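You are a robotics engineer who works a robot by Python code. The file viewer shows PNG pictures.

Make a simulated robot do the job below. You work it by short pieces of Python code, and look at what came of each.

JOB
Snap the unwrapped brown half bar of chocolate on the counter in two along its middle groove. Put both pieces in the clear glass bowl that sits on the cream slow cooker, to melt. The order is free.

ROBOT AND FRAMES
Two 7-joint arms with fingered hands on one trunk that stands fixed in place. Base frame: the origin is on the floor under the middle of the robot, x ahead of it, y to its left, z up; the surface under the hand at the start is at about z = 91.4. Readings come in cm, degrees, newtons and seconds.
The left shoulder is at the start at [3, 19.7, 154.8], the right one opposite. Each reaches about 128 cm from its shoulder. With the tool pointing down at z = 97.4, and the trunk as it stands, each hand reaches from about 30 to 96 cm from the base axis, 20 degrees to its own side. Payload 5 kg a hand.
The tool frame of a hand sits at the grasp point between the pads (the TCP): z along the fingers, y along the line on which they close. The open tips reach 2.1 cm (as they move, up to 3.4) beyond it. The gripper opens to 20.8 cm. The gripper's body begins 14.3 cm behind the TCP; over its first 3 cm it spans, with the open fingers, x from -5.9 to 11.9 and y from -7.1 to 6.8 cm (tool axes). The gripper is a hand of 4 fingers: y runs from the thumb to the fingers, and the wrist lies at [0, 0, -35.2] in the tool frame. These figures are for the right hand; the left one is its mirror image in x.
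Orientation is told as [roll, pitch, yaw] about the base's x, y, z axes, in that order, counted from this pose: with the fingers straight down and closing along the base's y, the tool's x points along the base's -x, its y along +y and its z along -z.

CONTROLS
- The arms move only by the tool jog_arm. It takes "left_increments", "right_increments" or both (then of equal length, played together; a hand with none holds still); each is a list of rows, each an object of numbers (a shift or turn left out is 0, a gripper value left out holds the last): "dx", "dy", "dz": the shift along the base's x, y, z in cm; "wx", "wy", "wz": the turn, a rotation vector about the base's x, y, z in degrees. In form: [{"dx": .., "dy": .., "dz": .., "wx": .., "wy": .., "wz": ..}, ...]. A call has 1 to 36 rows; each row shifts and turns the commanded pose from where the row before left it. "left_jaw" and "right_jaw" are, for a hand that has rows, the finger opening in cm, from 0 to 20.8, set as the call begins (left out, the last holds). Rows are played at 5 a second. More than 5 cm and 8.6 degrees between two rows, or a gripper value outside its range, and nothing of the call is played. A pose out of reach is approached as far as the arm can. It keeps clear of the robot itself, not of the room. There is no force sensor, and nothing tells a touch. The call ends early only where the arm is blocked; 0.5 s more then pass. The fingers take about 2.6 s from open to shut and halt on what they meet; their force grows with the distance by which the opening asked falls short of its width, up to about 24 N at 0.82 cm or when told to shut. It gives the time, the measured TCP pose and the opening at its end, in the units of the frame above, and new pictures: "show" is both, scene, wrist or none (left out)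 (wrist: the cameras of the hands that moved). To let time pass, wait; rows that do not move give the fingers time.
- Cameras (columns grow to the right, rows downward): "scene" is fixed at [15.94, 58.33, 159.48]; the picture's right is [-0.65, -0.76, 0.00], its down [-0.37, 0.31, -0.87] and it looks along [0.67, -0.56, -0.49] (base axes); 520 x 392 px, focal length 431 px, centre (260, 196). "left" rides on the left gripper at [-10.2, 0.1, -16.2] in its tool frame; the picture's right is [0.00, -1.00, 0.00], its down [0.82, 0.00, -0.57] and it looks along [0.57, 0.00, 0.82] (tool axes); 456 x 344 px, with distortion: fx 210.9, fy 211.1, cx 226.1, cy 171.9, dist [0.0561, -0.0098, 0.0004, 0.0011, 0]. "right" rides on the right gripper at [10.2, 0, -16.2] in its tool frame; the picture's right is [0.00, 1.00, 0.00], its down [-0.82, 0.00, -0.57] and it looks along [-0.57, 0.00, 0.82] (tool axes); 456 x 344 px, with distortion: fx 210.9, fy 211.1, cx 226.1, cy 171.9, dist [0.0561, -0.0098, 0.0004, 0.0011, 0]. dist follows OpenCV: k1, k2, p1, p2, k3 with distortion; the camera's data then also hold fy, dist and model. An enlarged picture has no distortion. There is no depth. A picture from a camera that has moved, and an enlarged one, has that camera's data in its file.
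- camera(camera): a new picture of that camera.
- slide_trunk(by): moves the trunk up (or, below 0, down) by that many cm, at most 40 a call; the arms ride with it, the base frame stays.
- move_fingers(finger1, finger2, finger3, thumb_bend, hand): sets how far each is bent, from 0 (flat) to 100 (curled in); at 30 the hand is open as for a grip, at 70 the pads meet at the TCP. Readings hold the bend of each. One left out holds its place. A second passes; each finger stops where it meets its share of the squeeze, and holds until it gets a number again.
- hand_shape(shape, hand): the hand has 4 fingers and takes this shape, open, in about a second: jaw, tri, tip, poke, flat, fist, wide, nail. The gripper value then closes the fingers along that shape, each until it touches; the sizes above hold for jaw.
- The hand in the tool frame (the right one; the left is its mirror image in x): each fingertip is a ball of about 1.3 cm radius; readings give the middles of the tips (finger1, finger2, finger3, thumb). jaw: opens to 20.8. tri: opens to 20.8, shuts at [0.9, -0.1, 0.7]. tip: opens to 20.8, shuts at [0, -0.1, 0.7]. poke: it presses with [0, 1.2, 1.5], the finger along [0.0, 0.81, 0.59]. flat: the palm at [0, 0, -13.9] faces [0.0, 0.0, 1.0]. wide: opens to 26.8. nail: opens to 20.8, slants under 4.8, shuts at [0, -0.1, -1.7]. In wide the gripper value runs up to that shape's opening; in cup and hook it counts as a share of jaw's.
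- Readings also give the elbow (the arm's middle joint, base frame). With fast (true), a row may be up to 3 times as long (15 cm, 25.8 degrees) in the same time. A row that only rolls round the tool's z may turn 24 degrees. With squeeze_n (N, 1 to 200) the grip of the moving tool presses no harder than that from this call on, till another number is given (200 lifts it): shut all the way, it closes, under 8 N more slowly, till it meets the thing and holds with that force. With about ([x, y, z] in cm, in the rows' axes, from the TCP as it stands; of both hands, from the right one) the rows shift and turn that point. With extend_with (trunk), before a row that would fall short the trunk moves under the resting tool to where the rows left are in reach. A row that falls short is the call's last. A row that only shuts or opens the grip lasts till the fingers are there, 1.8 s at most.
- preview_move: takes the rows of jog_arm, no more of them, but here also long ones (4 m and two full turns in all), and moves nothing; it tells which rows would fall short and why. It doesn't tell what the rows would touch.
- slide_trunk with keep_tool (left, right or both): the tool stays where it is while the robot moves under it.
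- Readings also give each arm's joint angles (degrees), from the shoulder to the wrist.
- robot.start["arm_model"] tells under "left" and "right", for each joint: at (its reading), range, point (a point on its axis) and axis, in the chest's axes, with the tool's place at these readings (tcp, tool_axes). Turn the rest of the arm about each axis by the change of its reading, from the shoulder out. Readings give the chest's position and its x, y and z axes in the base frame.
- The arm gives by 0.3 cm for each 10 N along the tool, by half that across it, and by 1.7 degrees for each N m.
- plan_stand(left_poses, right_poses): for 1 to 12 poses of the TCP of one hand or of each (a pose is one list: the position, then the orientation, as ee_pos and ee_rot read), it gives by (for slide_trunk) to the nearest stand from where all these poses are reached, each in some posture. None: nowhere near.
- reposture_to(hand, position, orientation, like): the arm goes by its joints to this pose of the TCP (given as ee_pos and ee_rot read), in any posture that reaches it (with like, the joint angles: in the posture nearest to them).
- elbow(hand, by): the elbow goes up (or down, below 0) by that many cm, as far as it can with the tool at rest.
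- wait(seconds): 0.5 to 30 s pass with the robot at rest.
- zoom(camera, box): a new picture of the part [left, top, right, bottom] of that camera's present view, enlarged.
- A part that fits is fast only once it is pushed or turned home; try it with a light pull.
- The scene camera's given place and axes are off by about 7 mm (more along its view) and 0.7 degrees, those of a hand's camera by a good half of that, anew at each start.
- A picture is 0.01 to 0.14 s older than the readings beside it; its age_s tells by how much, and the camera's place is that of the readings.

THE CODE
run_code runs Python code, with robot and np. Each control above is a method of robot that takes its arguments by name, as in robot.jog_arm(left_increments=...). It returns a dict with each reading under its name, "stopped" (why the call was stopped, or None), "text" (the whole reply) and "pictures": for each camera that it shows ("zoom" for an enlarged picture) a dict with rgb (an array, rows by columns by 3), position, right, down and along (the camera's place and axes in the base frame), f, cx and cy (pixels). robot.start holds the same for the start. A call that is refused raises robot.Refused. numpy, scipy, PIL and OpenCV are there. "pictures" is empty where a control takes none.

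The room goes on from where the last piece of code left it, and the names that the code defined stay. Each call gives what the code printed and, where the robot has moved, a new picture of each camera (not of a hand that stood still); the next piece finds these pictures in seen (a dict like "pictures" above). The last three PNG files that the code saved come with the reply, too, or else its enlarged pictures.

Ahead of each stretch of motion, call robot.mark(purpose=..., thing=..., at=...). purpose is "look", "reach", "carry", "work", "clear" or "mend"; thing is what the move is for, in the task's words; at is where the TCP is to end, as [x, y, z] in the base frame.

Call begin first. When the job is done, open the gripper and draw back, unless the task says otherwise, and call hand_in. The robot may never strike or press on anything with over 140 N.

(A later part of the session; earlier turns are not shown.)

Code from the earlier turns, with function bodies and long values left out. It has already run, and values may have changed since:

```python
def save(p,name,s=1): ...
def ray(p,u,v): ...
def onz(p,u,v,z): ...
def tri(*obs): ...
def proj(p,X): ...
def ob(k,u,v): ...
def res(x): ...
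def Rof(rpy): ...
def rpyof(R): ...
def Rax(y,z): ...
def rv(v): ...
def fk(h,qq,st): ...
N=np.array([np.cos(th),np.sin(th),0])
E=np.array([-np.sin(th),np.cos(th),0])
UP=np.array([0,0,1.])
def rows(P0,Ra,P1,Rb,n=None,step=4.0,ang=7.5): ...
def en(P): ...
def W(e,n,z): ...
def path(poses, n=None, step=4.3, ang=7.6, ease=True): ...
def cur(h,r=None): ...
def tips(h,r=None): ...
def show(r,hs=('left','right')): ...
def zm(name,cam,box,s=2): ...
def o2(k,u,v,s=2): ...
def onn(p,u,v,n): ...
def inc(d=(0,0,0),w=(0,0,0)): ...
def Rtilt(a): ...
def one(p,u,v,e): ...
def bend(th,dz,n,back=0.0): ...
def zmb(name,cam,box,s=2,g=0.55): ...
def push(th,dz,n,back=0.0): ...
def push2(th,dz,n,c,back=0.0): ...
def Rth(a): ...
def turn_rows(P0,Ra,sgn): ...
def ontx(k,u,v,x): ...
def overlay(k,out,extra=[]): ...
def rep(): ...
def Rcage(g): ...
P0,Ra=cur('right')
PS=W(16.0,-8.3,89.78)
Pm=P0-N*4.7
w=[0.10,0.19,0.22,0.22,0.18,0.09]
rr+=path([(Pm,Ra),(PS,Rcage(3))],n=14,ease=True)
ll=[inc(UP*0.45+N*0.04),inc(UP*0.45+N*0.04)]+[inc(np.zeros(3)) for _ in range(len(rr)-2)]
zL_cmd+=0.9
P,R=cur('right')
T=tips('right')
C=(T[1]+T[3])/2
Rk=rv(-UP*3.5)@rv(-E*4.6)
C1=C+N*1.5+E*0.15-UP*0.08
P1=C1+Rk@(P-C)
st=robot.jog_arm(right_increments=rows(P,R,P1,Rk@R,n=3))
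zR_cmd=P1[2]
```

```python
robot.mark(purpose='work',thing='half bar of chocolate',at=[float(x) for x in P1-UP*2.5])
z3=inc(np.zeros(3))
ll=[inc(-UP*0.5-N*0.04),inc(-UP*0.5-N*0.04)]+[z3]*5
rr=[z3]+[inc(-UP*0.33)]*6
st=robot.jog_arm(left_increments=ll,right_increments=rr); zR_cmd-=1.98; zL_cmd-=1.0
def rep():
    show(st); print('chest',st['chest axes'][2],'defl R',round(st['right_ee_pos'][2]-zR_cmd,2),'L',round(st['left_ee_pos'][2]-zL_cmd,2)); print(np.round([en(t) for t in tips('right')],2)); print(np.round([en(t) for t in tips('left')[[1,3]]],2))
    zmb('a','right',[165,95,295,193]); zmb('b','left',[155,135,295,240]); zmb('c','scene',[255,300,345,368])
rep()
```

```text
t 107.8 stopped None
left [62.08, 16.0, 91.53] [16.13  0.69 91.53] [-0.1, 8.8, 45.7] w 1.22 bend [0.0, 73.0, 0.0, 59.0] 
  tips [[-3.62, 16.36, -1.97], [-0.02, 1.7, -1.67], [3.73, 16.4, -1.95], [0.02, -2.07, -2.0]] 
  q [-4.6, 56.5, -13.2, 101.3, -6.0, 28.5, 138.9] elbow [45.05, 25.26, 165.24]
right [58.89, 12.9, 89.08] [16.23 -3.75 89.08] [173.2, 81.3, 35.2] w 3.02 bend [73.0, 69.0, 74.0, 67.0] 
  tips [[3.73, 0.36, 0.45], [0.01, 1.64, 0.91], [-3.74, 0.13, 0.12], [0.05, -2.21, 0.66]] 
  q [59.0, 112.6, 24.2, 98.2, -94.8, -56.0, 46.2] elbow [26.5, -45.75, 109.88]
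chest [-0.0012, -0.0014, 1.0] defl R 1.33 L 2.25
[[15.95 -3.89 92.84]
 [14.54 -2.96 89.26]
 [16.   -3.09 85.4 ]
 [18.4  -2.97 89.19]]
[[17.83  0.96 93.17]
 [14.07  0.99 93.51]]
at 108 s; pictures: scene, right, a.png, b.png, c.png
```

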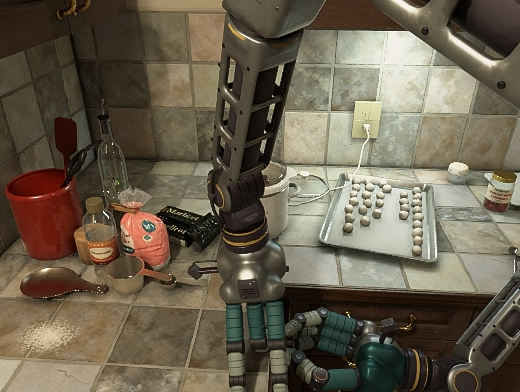

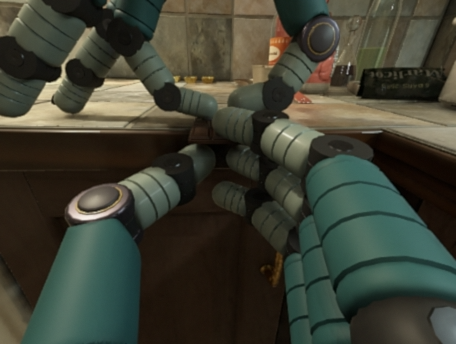

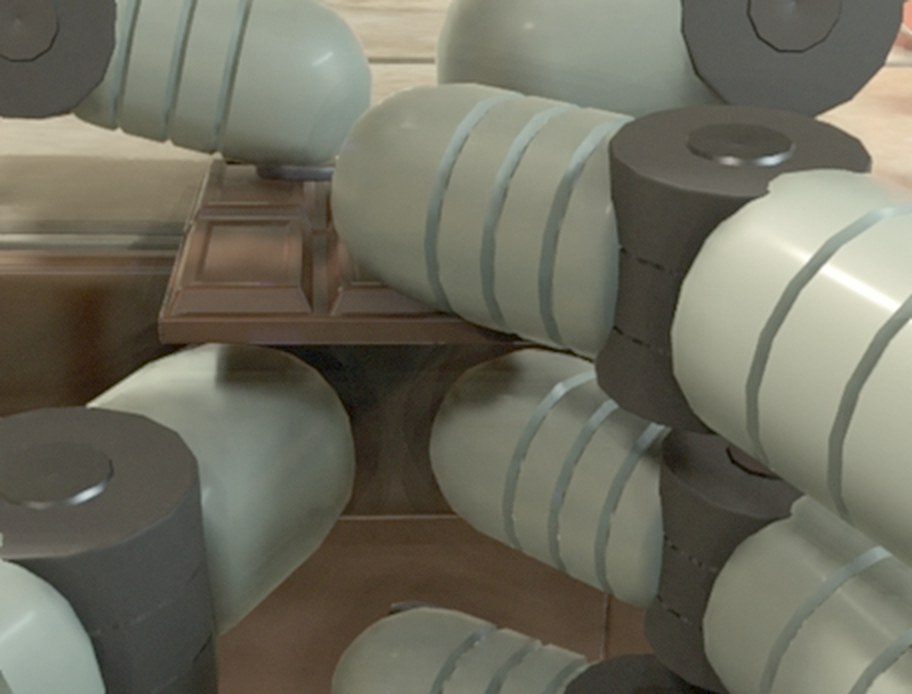

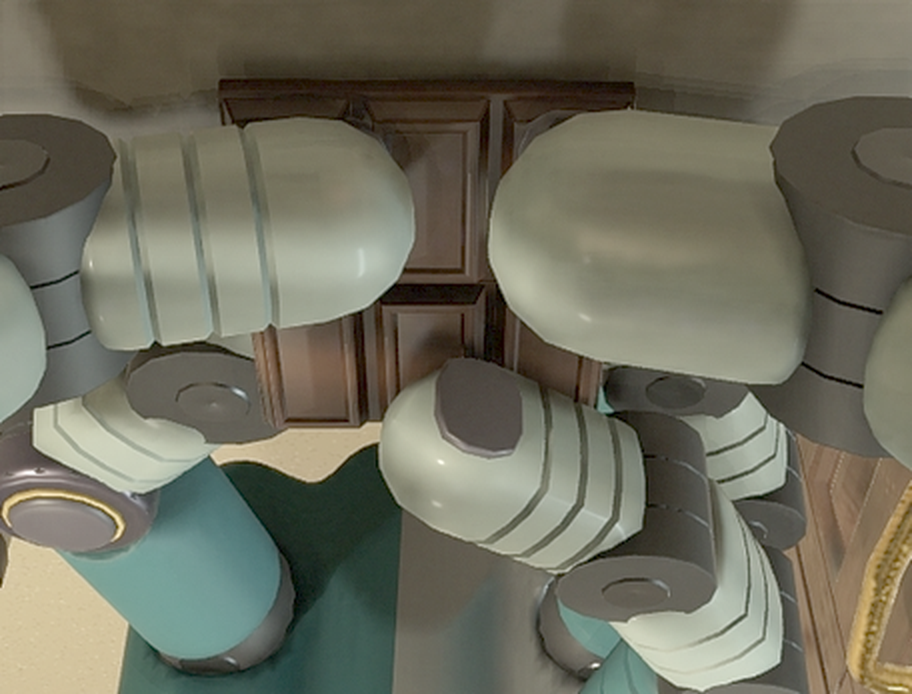

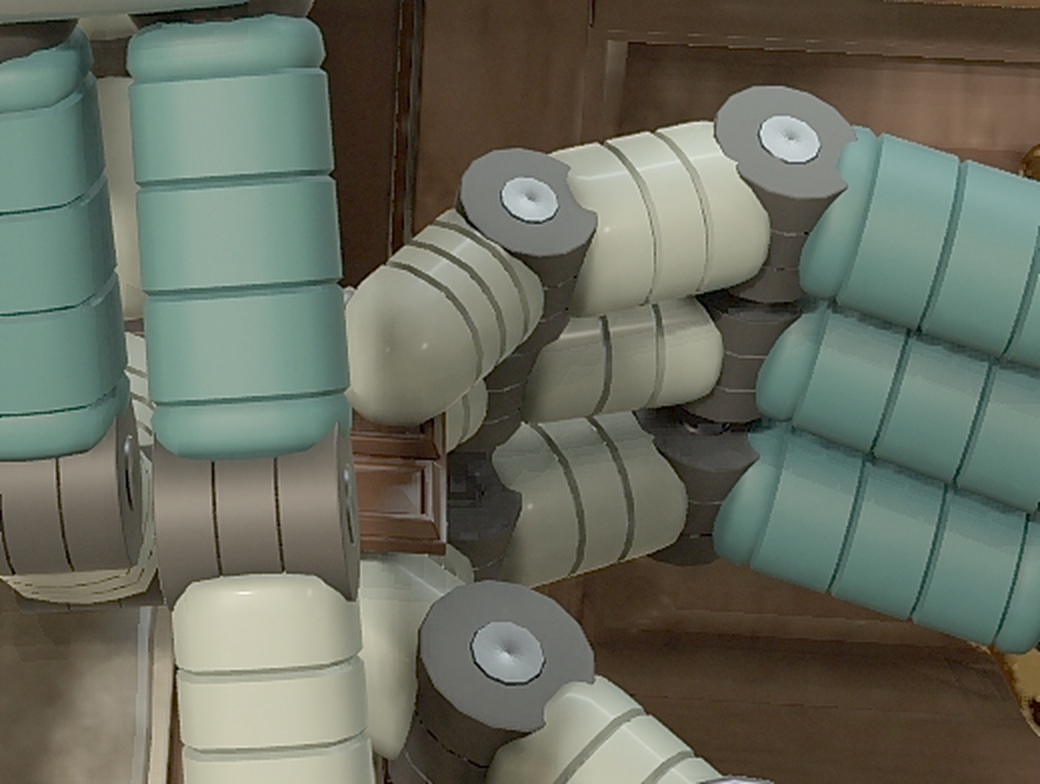

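```python
ll=[inc(-UP*0.4-N*0.02),inc(-UP*0.35-N*0.02)]+[z3]*2
rr=[z3]+[inc(-UP*0.22)]*3
st=robot.jog_arm(left_increments=ll,right_increments=rr); zR_cmd-=0.66; zL_cmd-=0.75
rep()
```

```text
t 108.9 stopped stopped in row 3 (left hand): the arm was blocked; the commanded pose is now the measured one
left [62.43, 16.04, 91.96] [15.91  0.97 91.96] [0.2, 8.1, 45.8] w 0.36 bend [0.0, 72.0, 0.0, 60.0] 
  tips [[-3.62, 16.36, -1.97], [0.03, 1.77, -1.16], [3.73, 16.4, -1.95], [0.0, -2.11, -1.64]] 
  q [-6.1, 55.7, -14.2, 102.1, -5.7, 28.3, 139.4] elbow [44.63, 24.42, 165.97]
right [59.02, 12.98, 89.23] [16.2  -3.61 89.23] [169.8, 81.5, 32.2] w 2.9 bend [73.0, 69.0, 74.0, 69.0] 
  tips [[3.7, 0.41, 0.36], [0.01, 1.64, 0.91], [-3.74, 0.13, 0.12], [0.0, -1.86, 0.57]] 
  q [58.9, 112.0, 24.1, 99.1, -94.6, -55.8, 45.4] elbow [26.77, -46.14, 110.26]
chest [0.0016, -0.0011, 1.0] defl R 2.14 L 3.43
[[15.89 -3.81 92.95]
 [14.51 -2.8  89.42]
 [15.93 -2.96 85.55]
 [18.02 -2.94 89.26]]
[[17.68  1.09 93.12]
 [13.79  1.21 93.58]]
at 109 s; pictures: scene, left, a.png, b.png, c.png
```

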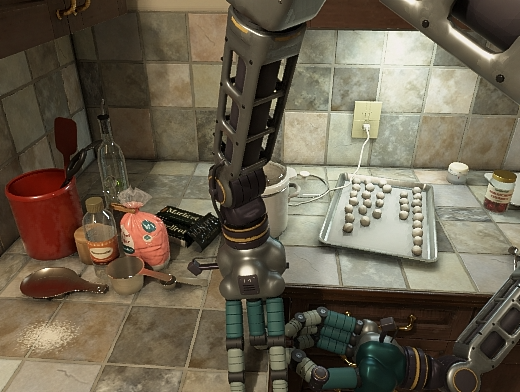

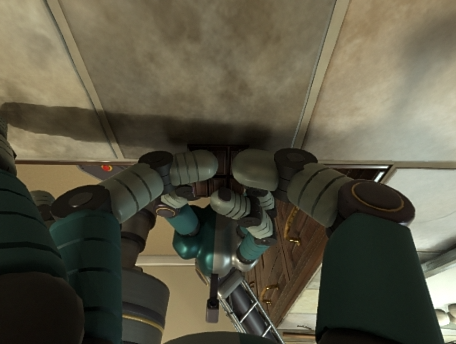

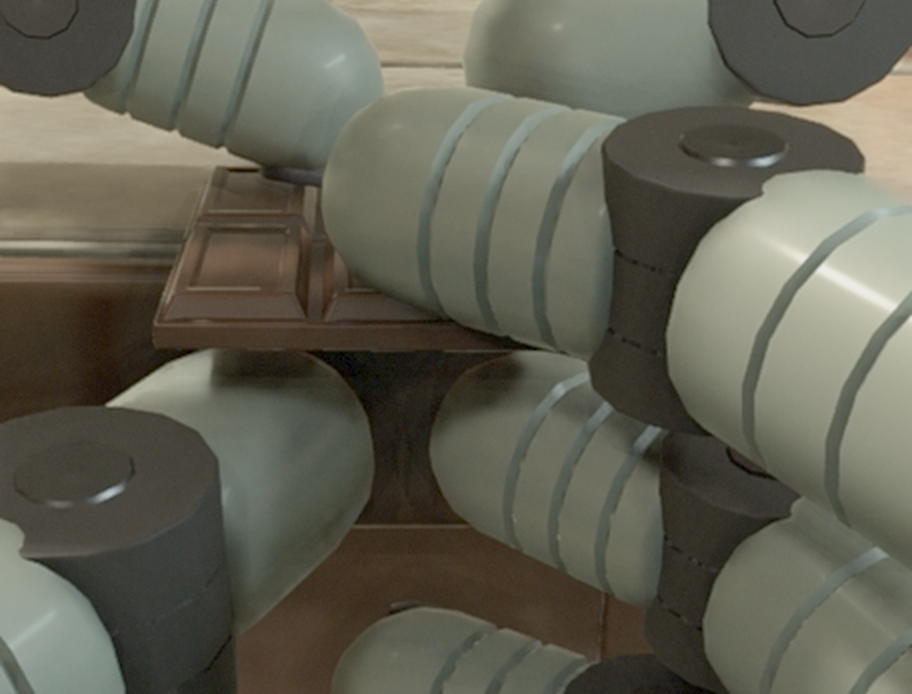

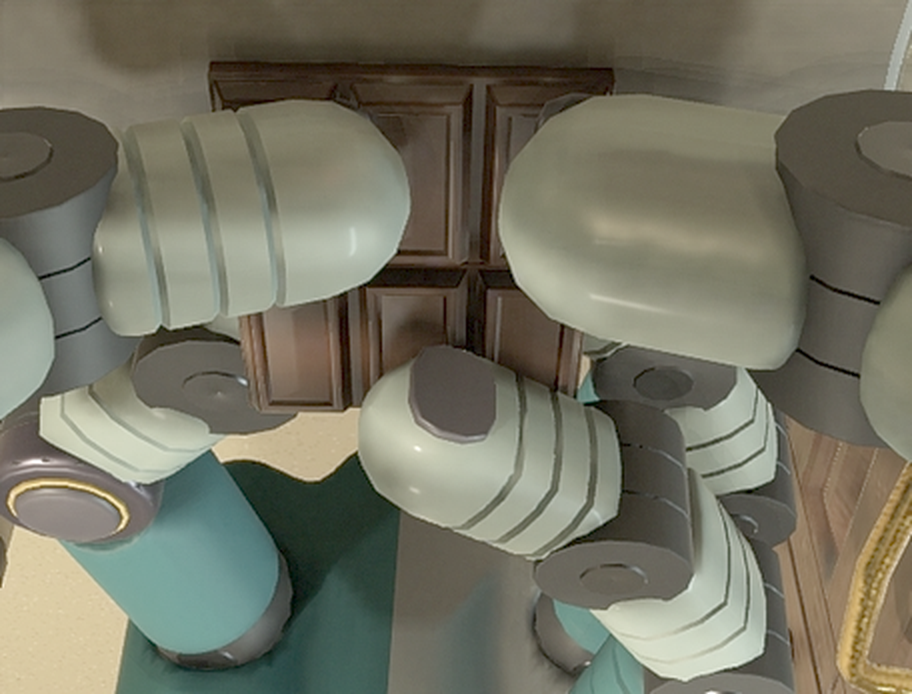

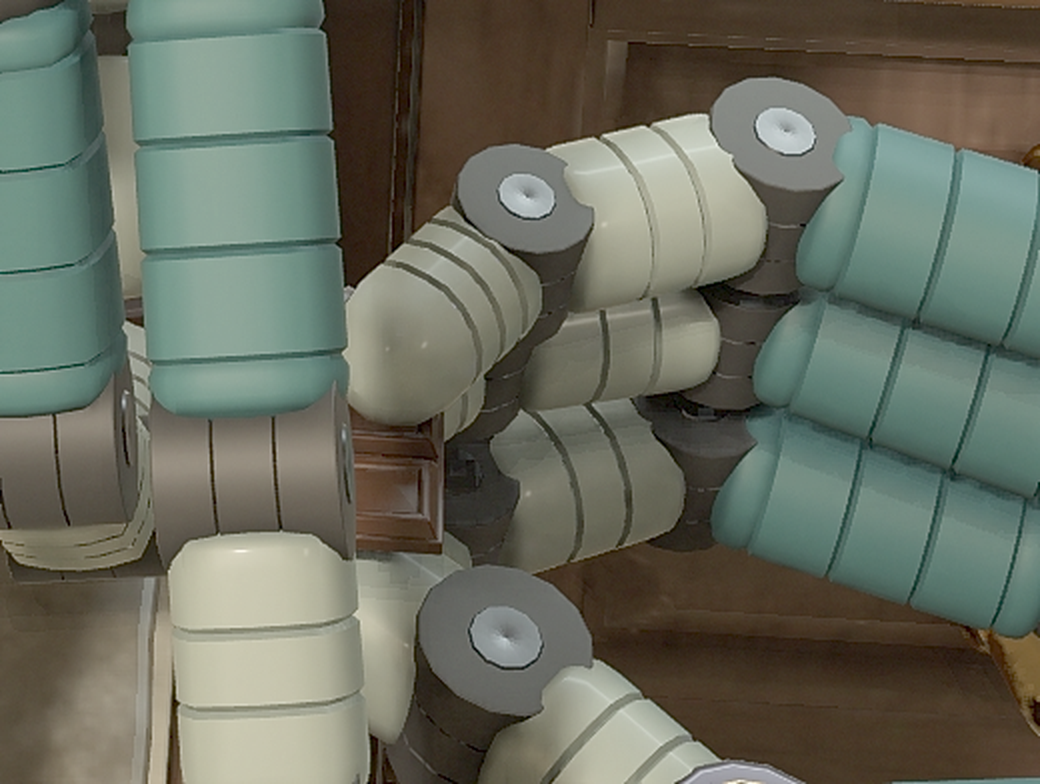

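```python
zL_cmd=91.35; zR_cmd=88.9
ll=[inc(-UP*0.35-N*0.02)]*4
rr=[z3,z3,inc(-UP*0.25),inc(-UP*0.25)]
st=robot.jog_arm(left_increments=ll,right_increments=rr); zR_cmd-=0.5; zL_cmd-=1.4
rep()
```

```text
t 110.4 stopped None
left [62.39, 15.75, 91.5] [15.73  0.73 91.5 ] [0.1, 7.9, 45.7] w 1.69 bend [0.0, 72.0, 0.0, 59.0] 
  tips [[-3.62, 16.36, -1.97], [-0.04, 1.92, -1.68], [3.73, 16.4, -1.95], [0.03, -2.12, -2.04]] 
  q [-6.1, 56.6, -14.4, 101.5, -5.5, 27.9, 139.3] elbow [45.1, 24.51, 165.55]
right [58.91, 12.75, 89.13] [16.11 -3.85 89.13] [171.5, 80.9, 33.9] w 2.92 bend [73.0, 69.0, 74.0, 68.0] 
  tips [[3.75, 0.28, 0.4], [0.01, 1.64, 0.91], [-3.74, 0.13, 0.12], [0.04, -2.09, 0.6]] 
  q [58.6, 112.4, 23.9, 97.9, -95.4, -56.6, 46.6] elbow [26.89, -45.38, 110.23]
chest [0.0001, -0.0016, 1.0] defl R 0.73 L 1.55
[[15.93 -4.05 92.9 ]
 [14.43 -3.04 89.32]
 [15.86 -3.16 85.46]
 [18.17 -3.15 89.21]]
[[17.65  1.   93.16]
 [13.61  0.99 93.52]]
at 110 s; pictures: scene, left, a.png, b.png, c.png
```

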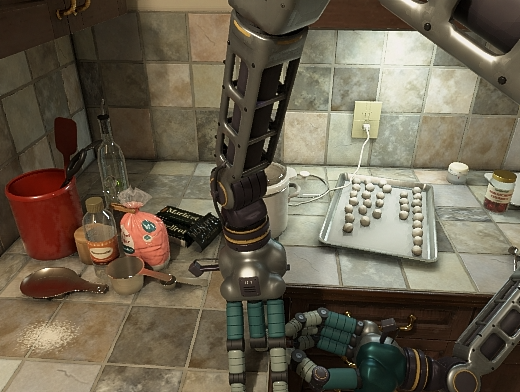

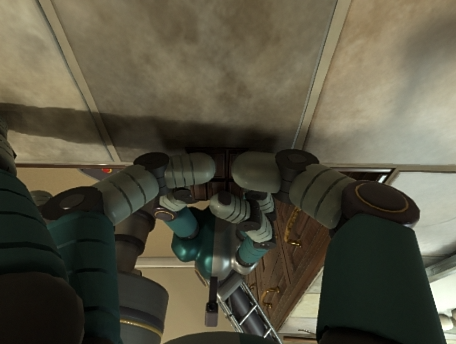

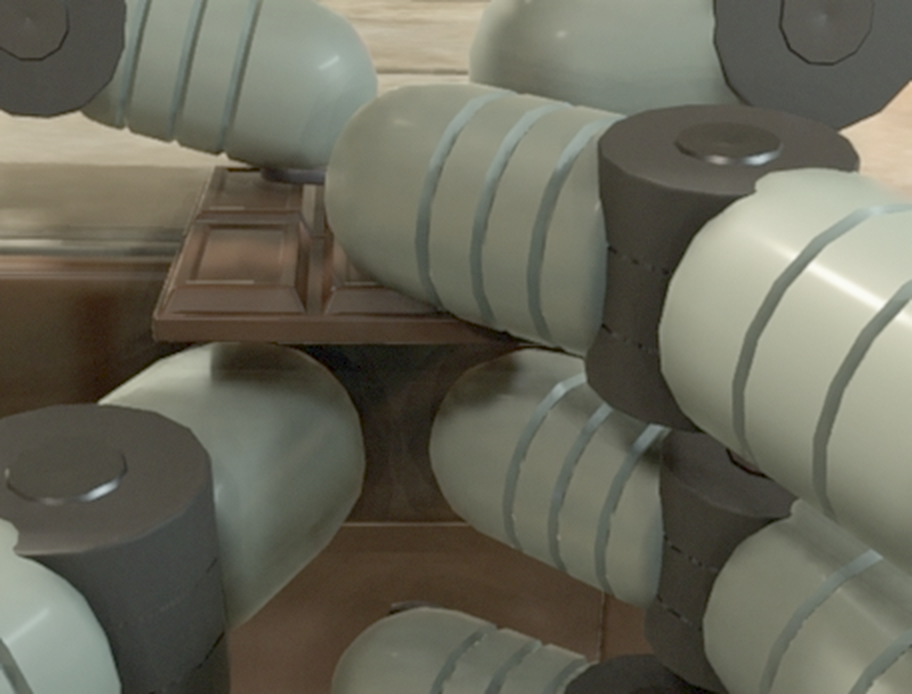

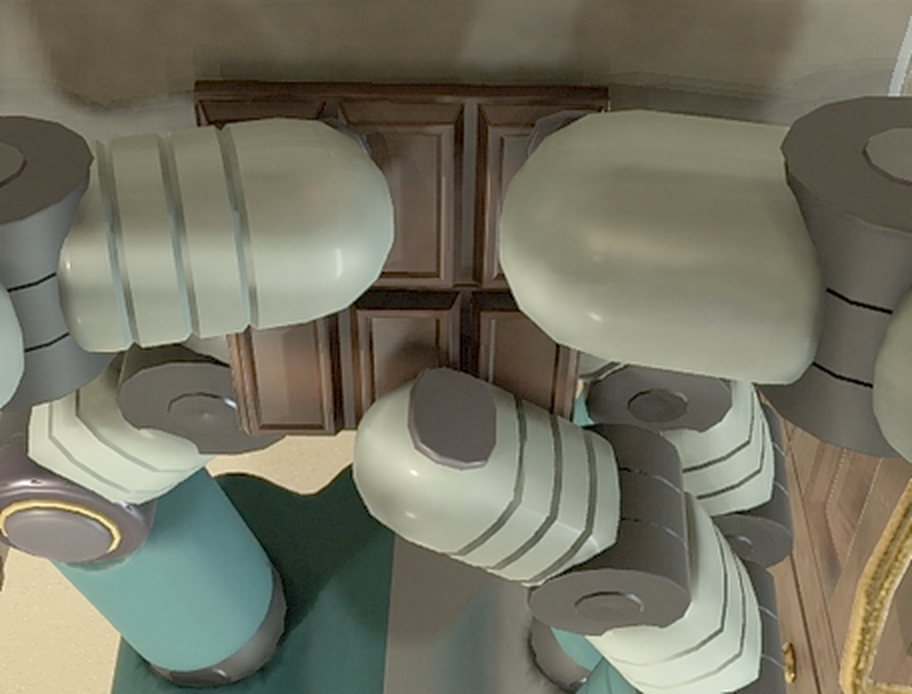

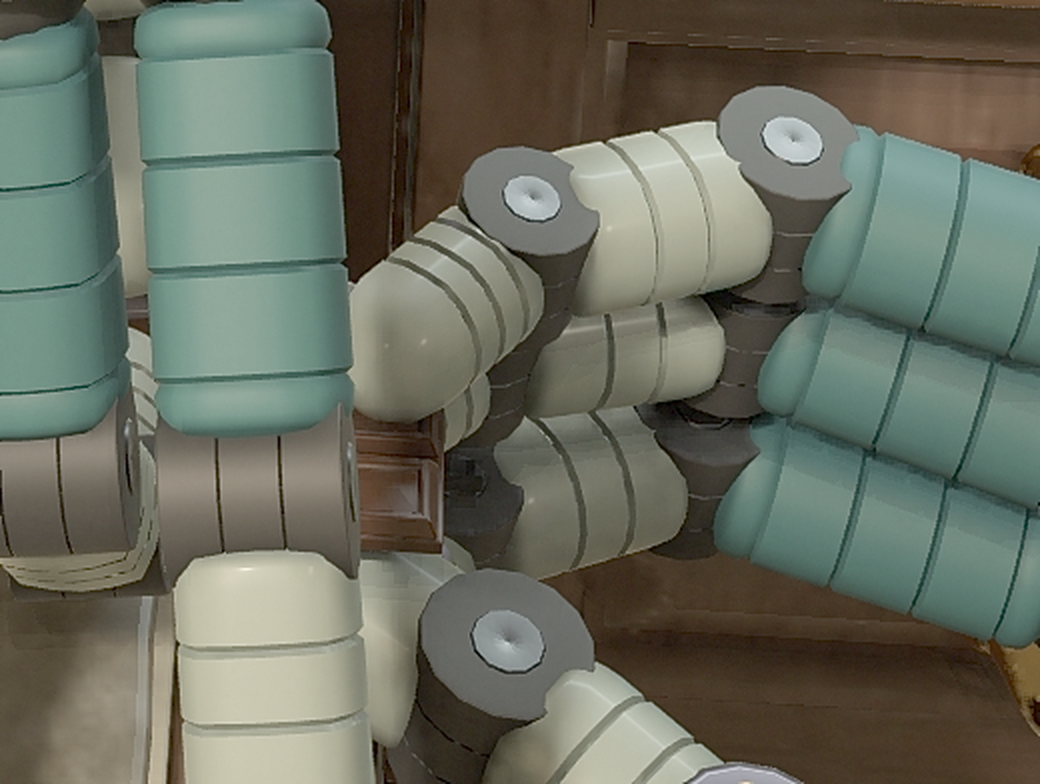

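```python
ll=[inc(-UP*0.33+E*0.15),inc(-UP*0.32+E*0.15),z3,z3,z3]
rr=[z3]+[inc(-UP*0.25+N*0.02)]*4
st=robot.jog_arm(left_increments=ll,right_increments=rr); zR_cmd-=1.0; zL_cmd-=0.65
rep()
```

```text
t 111.9 stopped None
left [62.35, 16.03, 91.43] [15.96  0.9  91.43] [0.4, 7.5, 45.9] w 1.24 bend [0.0, 73.0, 0.0, 59.0] 
  tips [[-3.62, 16.36, -1.97], [0.0, 1.74, -1.63], [3.73, 16.4, -1.95], [0.07, -1.97, -2.02]] 
  q [-6.4, 56.7, -14.8, 101.5, -5.5, 27.8, 139.5] elbow [44.98, 24.03, 165.41]
right [58.98, 12.98, 88.99] [16.23 -3.63 88.99] [168.4, 80.4, 30.5] w 3.03 bend [73.0, 69.0, 74.0, 66.0] 
  tips [[3.69, 0.33, 0.29], [0.01, 1.64, 0.91], [-3.74, 0.13, 0.12], [0.05, -2.29, 0.44]] 
  q [58.2, 112.8, 24.0, 97.0, -95.7, -57.0, 46.6] elbow [27.09, -45.42, 109.9]
chest [-0.0019, -0.0021, 1.0] defl R 1.59 L 2.13
[[16.04 -3.96 92.69]
 [14.54 -2.84 89.2 ]
 [15.93 -2.92 85.33]
 [18.49 -3.07 89.03]]
[[17.69  1.11 93.06]
 [13.98  1.11 93.43]]
at 112 s; pictures: scene, right, left, a.png, b.png, c.png
```

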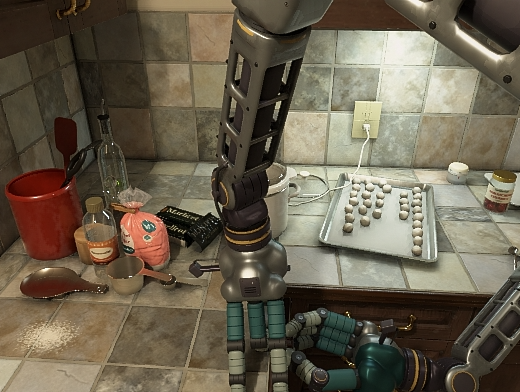

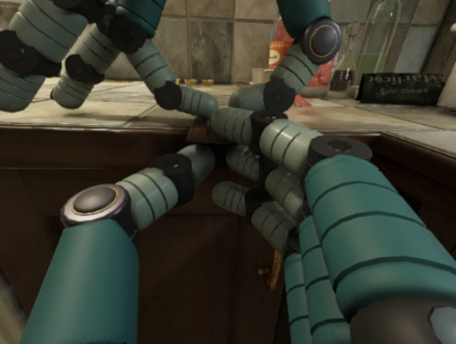

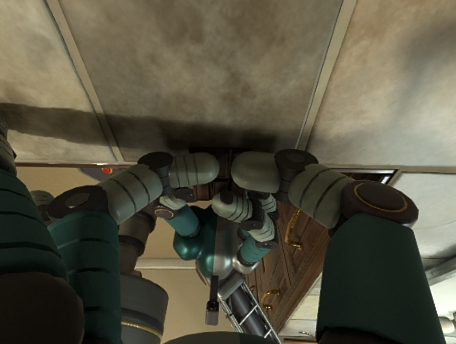

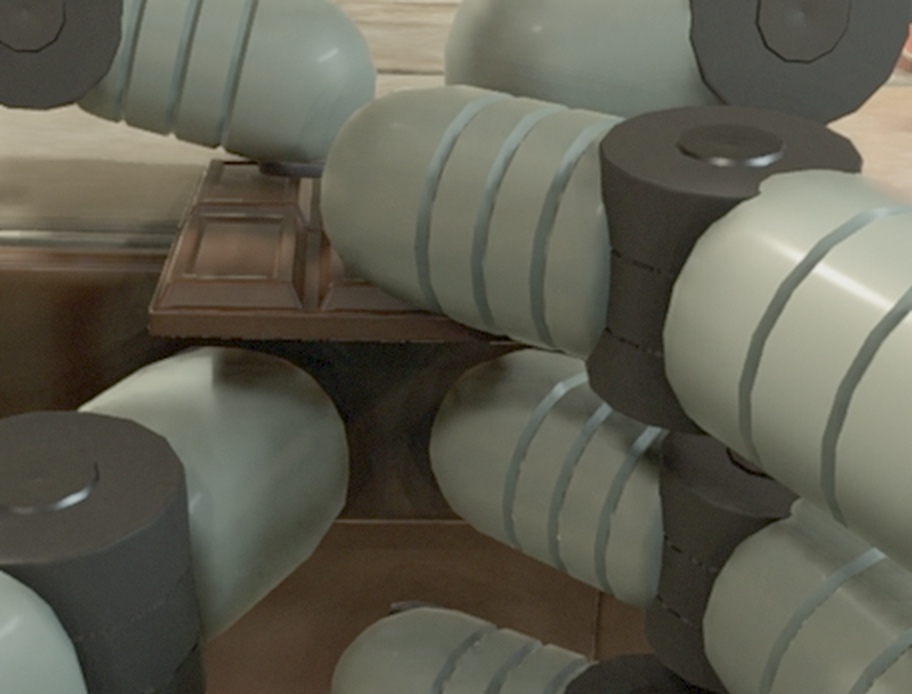

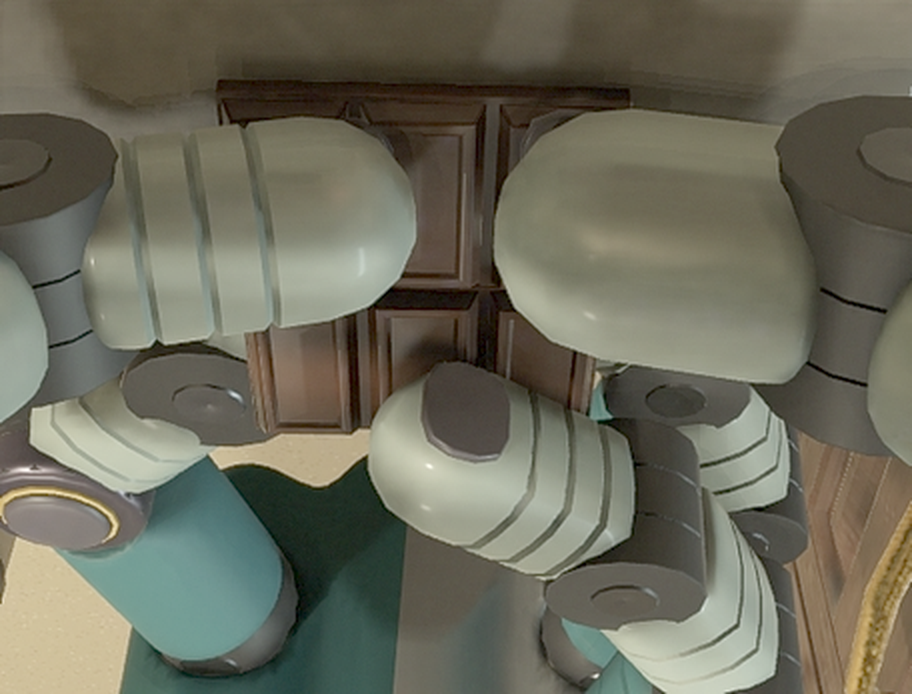

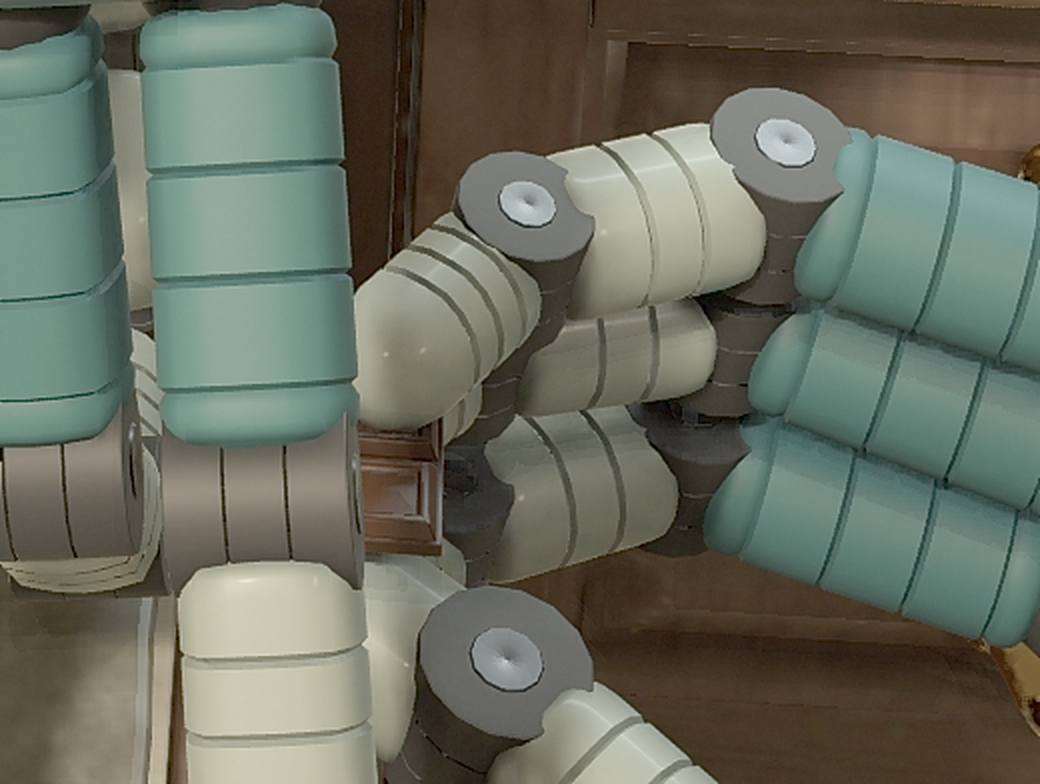

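```python
ll=[inc(-UP*0.1),z3,z3]
rr=[inc(-UP*0.17)]*3
st=robot.jog_arm(left_increments=ll,right_increments=rr); zR_cmd-=0.51; zL_cmd-=0.1
rep()
```

```text
t 113.0 stopped None
left [62.32, 16.06, 91.47] [16.    0.9  91.47] [0.4, 7.5, 46.0] w 1.1 bend [0.0, 73.0, 0.0, 59.0] 
  tips [[-3.62, 16.36, -1.97], [0.0, 1.74, -1.63], [3.73, 16.4, -1.95], [0.01, -1.97, -1.94]] 
  q [-6.5, 56.8, -14.9, 101.4, -5.5, 27.9, 139.5] elbow [45.1, 23.8, 165.43]
right [58.7, 12.89, 88.95] [16.36 -3.89 88.95] [167.1, 80.3, 29.6] w 2.99 bend [73.0, 69.0, 74.0, 68.0] 
  tips [[3.73, 0.53, 0.35], [0.01, 1.64, 0.91], [-3.74, 0.13, 0.12], [0.02, -2.12, 0.63]] 
  q [57.9, 112.7, 23.8, 96.8, -96.0, -57.1, 46.9] elbow [26.97, -45.25, 109.68]
chest [-0.0025, -0.0022, 1.0] defl R 2.06 L 2.27
[[15.99 -4.18 92.7 ]
 [14.68 -3.09 89.17]
 [16.05 -3.18 85.29]
 [18.45 -3.16 88.99]]
[[17.73  1.1  93.1 ]
 [14.02  1.16 93.38]]
at 113 s; pictures: scene, a.png, b.png, c.png
```

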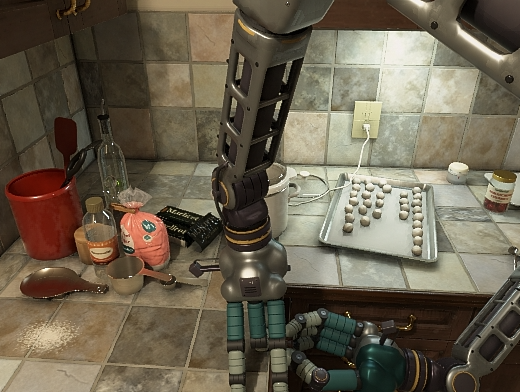

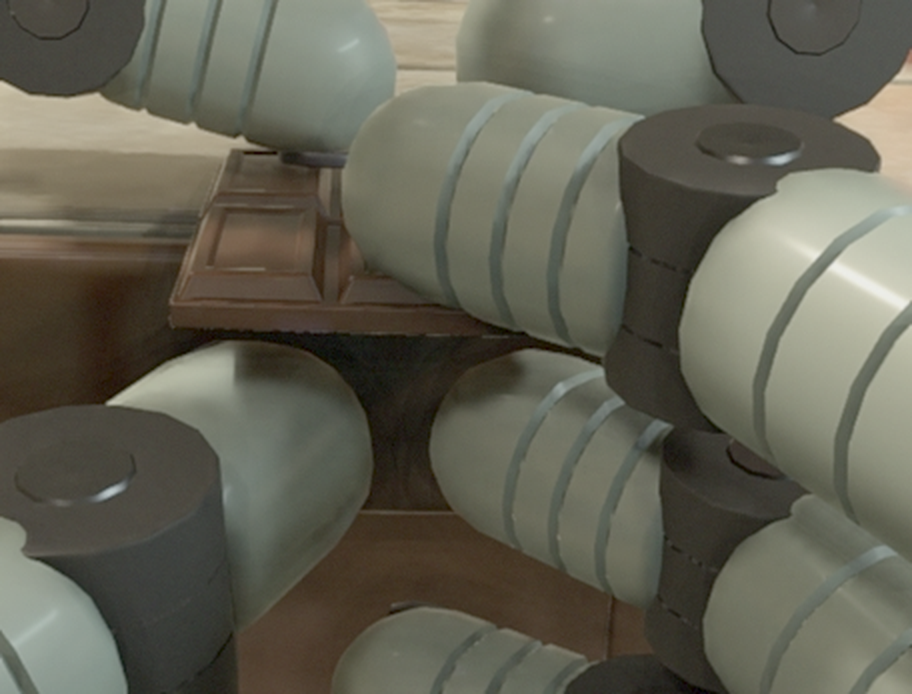

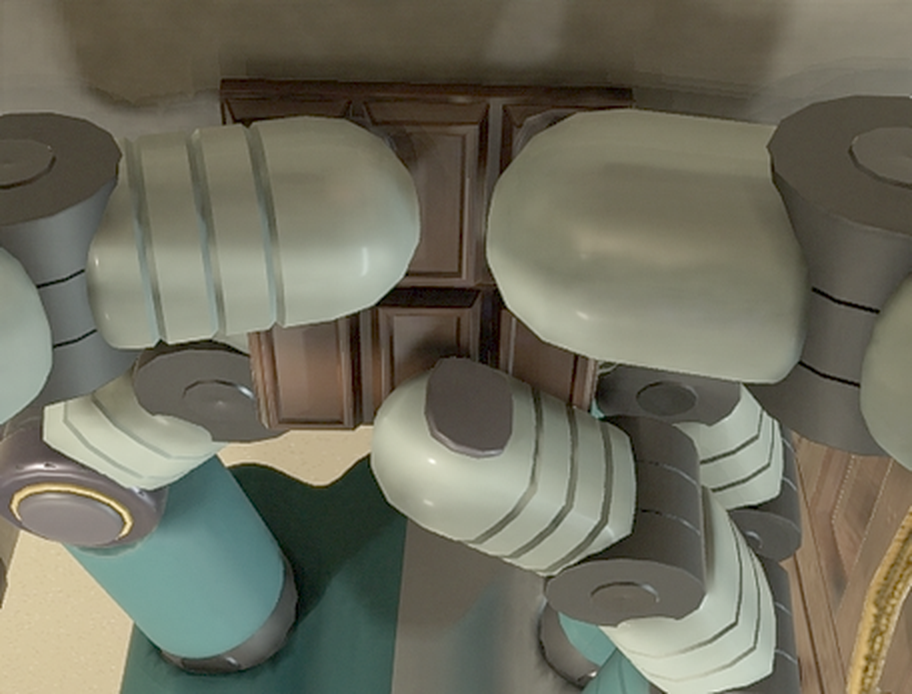

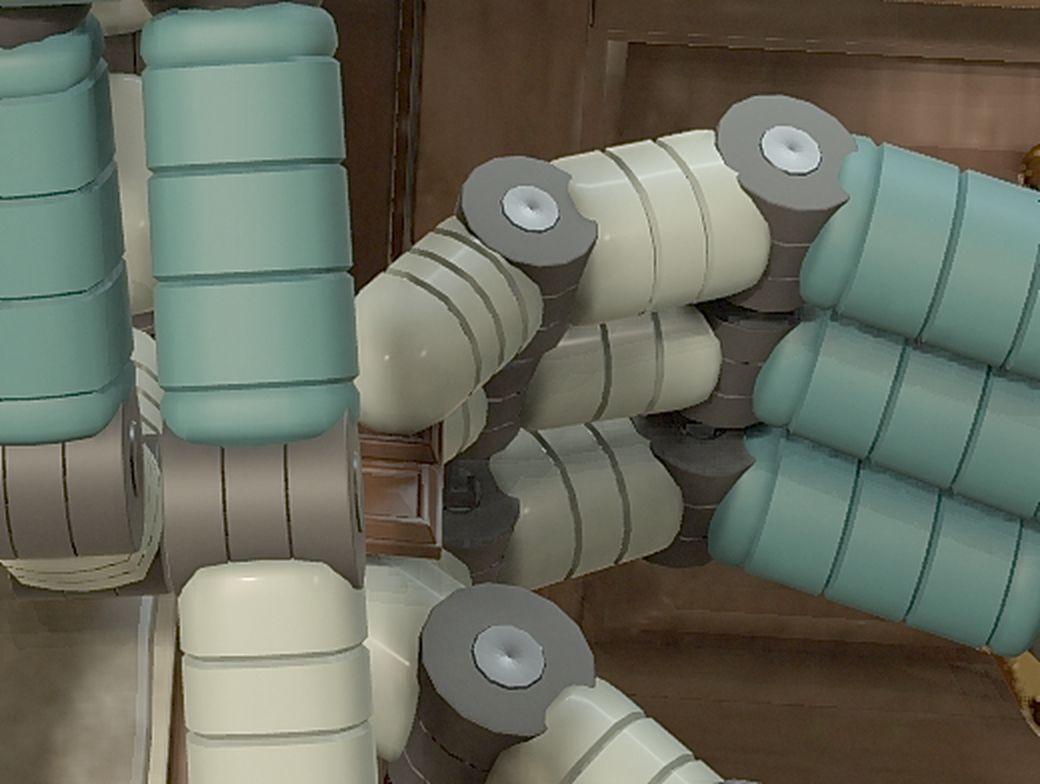

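```python
zmb('a','right',[175,105,235,150]); zmb('b','left',[180,135,260,195]); zmb('c','right',[150,130,330,266],g=0.4)
```

```text
at 113 s; pictures: a.png, b.png, c.png
```

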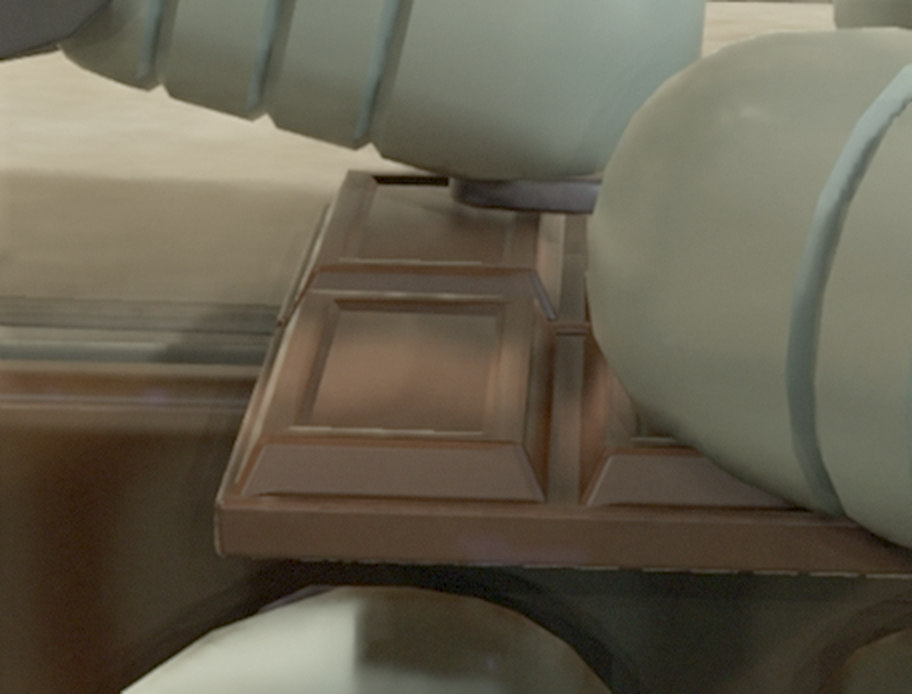

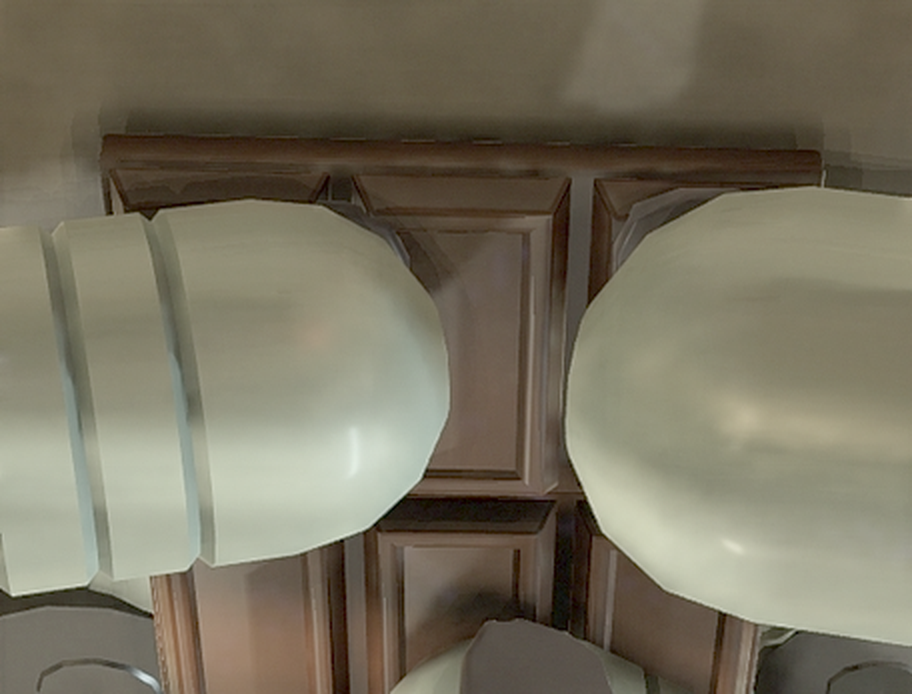

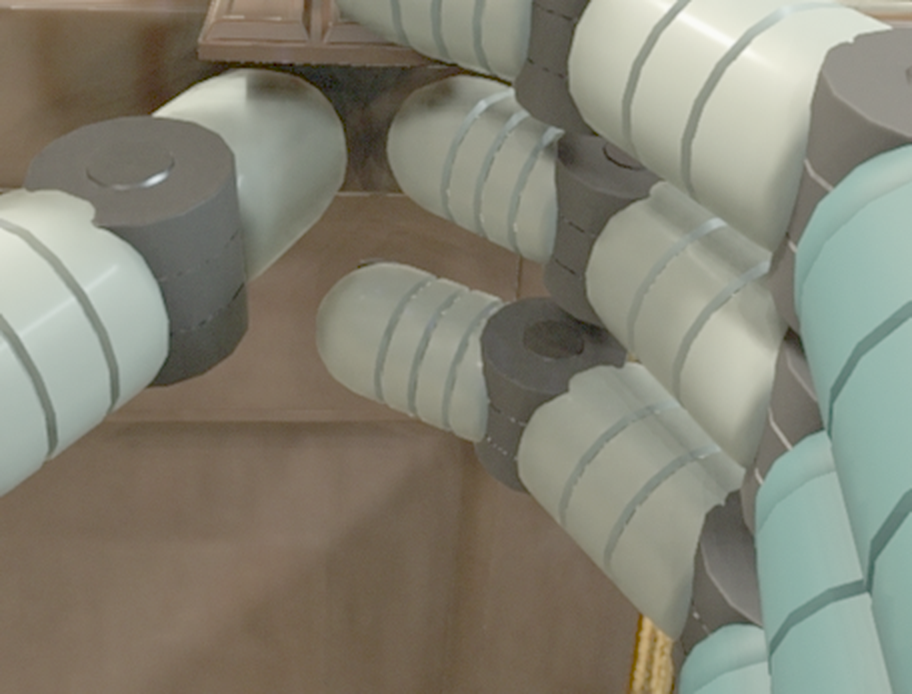

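```python
for n0 in (-1.2,-1.5,-1.8):
    pts=[en(onn(*o2('a',u,v),n0+dn)) for (u,v),dn in [((331,205),3.4),((279,323),0),((218,500),-3.4)]]
    pts=np.array(pts);print(n0,np.round(pts,2).tolist(),'tiltA',np.degrees((pts[0,2]-pts[1,2])/3.4).round(1),'tiltB',np.degrees((pts[1,2]-pts[2,2])/3.4).round(1))
    print('  tile edge z if n=-0.22:',np.round(en(onn(*o2('a',100,325),-0.22)),2),' trim',np.round(en(onn(*o2('a',100,405),-1.1)),2))
P,R=cur('right');print(np.round(R,3))
print(st['text'][-900:])
```

```text
-1.2 [[19.16, 2.2, 91.6], [19.24, -1.2, 91.54], [19.28, -4.6, 91.4]] tiltA 0.9 tiltB 2.4
  tile edge z if n=-0.22: [20.49 -0.22 91.27]  trim [20.39 -1.1  90.98]
-1.5 [[19.14, 1.9, 91.66], [19.21, -1.5, 91.61], [19.24, -4.9, 91.49]] tiltA 0.7 tiltB 2.1
  tile edge z if n=-0.22: [20.49 -0.22 91.27]  trim [20.39 -1.1  90.98]
-1.8 [[19.11, 1.6, 91.72], [19.18, -1.8, 91.69], [19.21, -5.2, 91.58]] tiltA 0.5 tiltB 1.8
  tile edge z if n=-0.22: [20.49 -0.22 91.27]  trim [20.39 -1.1  90.98]
[[-0.15  0.67  0.72]
 [-0.08 -0.74  0.67]
 [ 0.99  0.04  0.16]]
ft_shape: nail
left_bend: [0.0, 73.0, 0.0, 59.0]
left_fingertips: [[-3.62, 16.36, -1.97], [0.0, 1.74, -1.63], [3.73, 16.4, -1.95], [0.01, -1.97, -1.94]]
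left_joint angles: [-6.5, 56.8, -14.9, 101.4, -5.5, 27.9, 139.5]
left_elbow: [45.1, 23.8, 165.43]
right_ee_pos: [58.7, 12.89, 88.95]
right_ee_rot: [167.1, 80.3, 29.6]
right_grip_width: 2.99
right_shape: fingers
right_bend: [73.0, 69.0, 74.0, 68.0]
right_fingertips: [[3.73, 0.53, 0.35], [0.01, 1.64, 0.91], [-3.74, 0.13, 0.12], [0.02, -2.12, 0.63]]
right_joint angles: [57.9, 112.7, 23.8, 96.8, -96.0, -57.1, 46.9]
right_elbow: [26.97, -45.25, 109.68]
left joints allow a turn about the tool's z of: [360.0, -90.0]
right joints allow a turn about the tool's z of: [120.0, -220.0]
trunk travel left (down, up): [-28.1, 20.9]
chest position: [-0.31, -0.23, 142.56]
chest axes: [[1.0, -0.0001, 0.0025], [0.0001, 1.0, 0.0022], [-0.0025, -0.0022, 1.0]]
at 113 s; pictures: none, as the robot has not moved
```

```python
st=robot.jog_arm(right_increments=[inc(-UP*0.17)]*3); zR_cmd-=0.51
def rep2():
    show(st); print('chest',st['chest axes'][2],'defl R',round(st['right_ee_pos'][2]-zR_cmd,2),'L',round(st['left_ee_pos'][2]-zL_cmd,2)); print(np.round([en(t) for t in tips('right')],2)); print(np.round([en(t) for t in tips('left')[[1,3]]],2))
    zmb('a','right',[175,105,235,150]); zmb('b','left',[155,135,295,240]); zmb('c','scene',[255,300,345,368])
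rep2()
```

```text
t 114.1 stopped None
left [62.29, 15.97, 91.69] [15.96  0.82 91.69] [0.3, 7.2, 45.9] w 1.11 bend [0.0, 73.0, 0.0, 59.0] 
  tips [[-3.62, 16.36, -1.97], [0.0, 1.74, -1.63], [3.73, 16.4, -1.95], [0.01, -1.97, -1.94]] 
  q [-6.7, 56.7, -15.0, 101.5, -5.5, 27.8, 139.6] elbow [45.11, 23.85, 165.34]
right [58.36, 13.13, 88.75] [16.77 -3.96 88.75] [168.3, 80.3, 31.5] w 3.01 bend [72.0, 69.0, 74.0, 70.0] 
  tips [[3.69, 0.78, 0.49], [0.01, 1.64, 0.91], [-3.74, 0.13, 0.12], [-0.04, -1.83, 0.87]] 
  q [57.7, 112.7, 23.5, 96.4, -96.4, -57.2, 47.7] elbow [27.26, -44.96, 109.92]
chest [-0.0033, -0.0023, 1.0] defl R 2.37 L 2.49
[[16.13 -4.12 92.49]
 [15.1  -3.14 88.97]
 [16.49 -3.24 85.09]
 [18.57 -3.02 88.79]]
[[17.69  1.01 93.32]
 [13.98  1.06 93.61]]
at 114 s; pictures: scene, right, a.png, b.png, c.png
```

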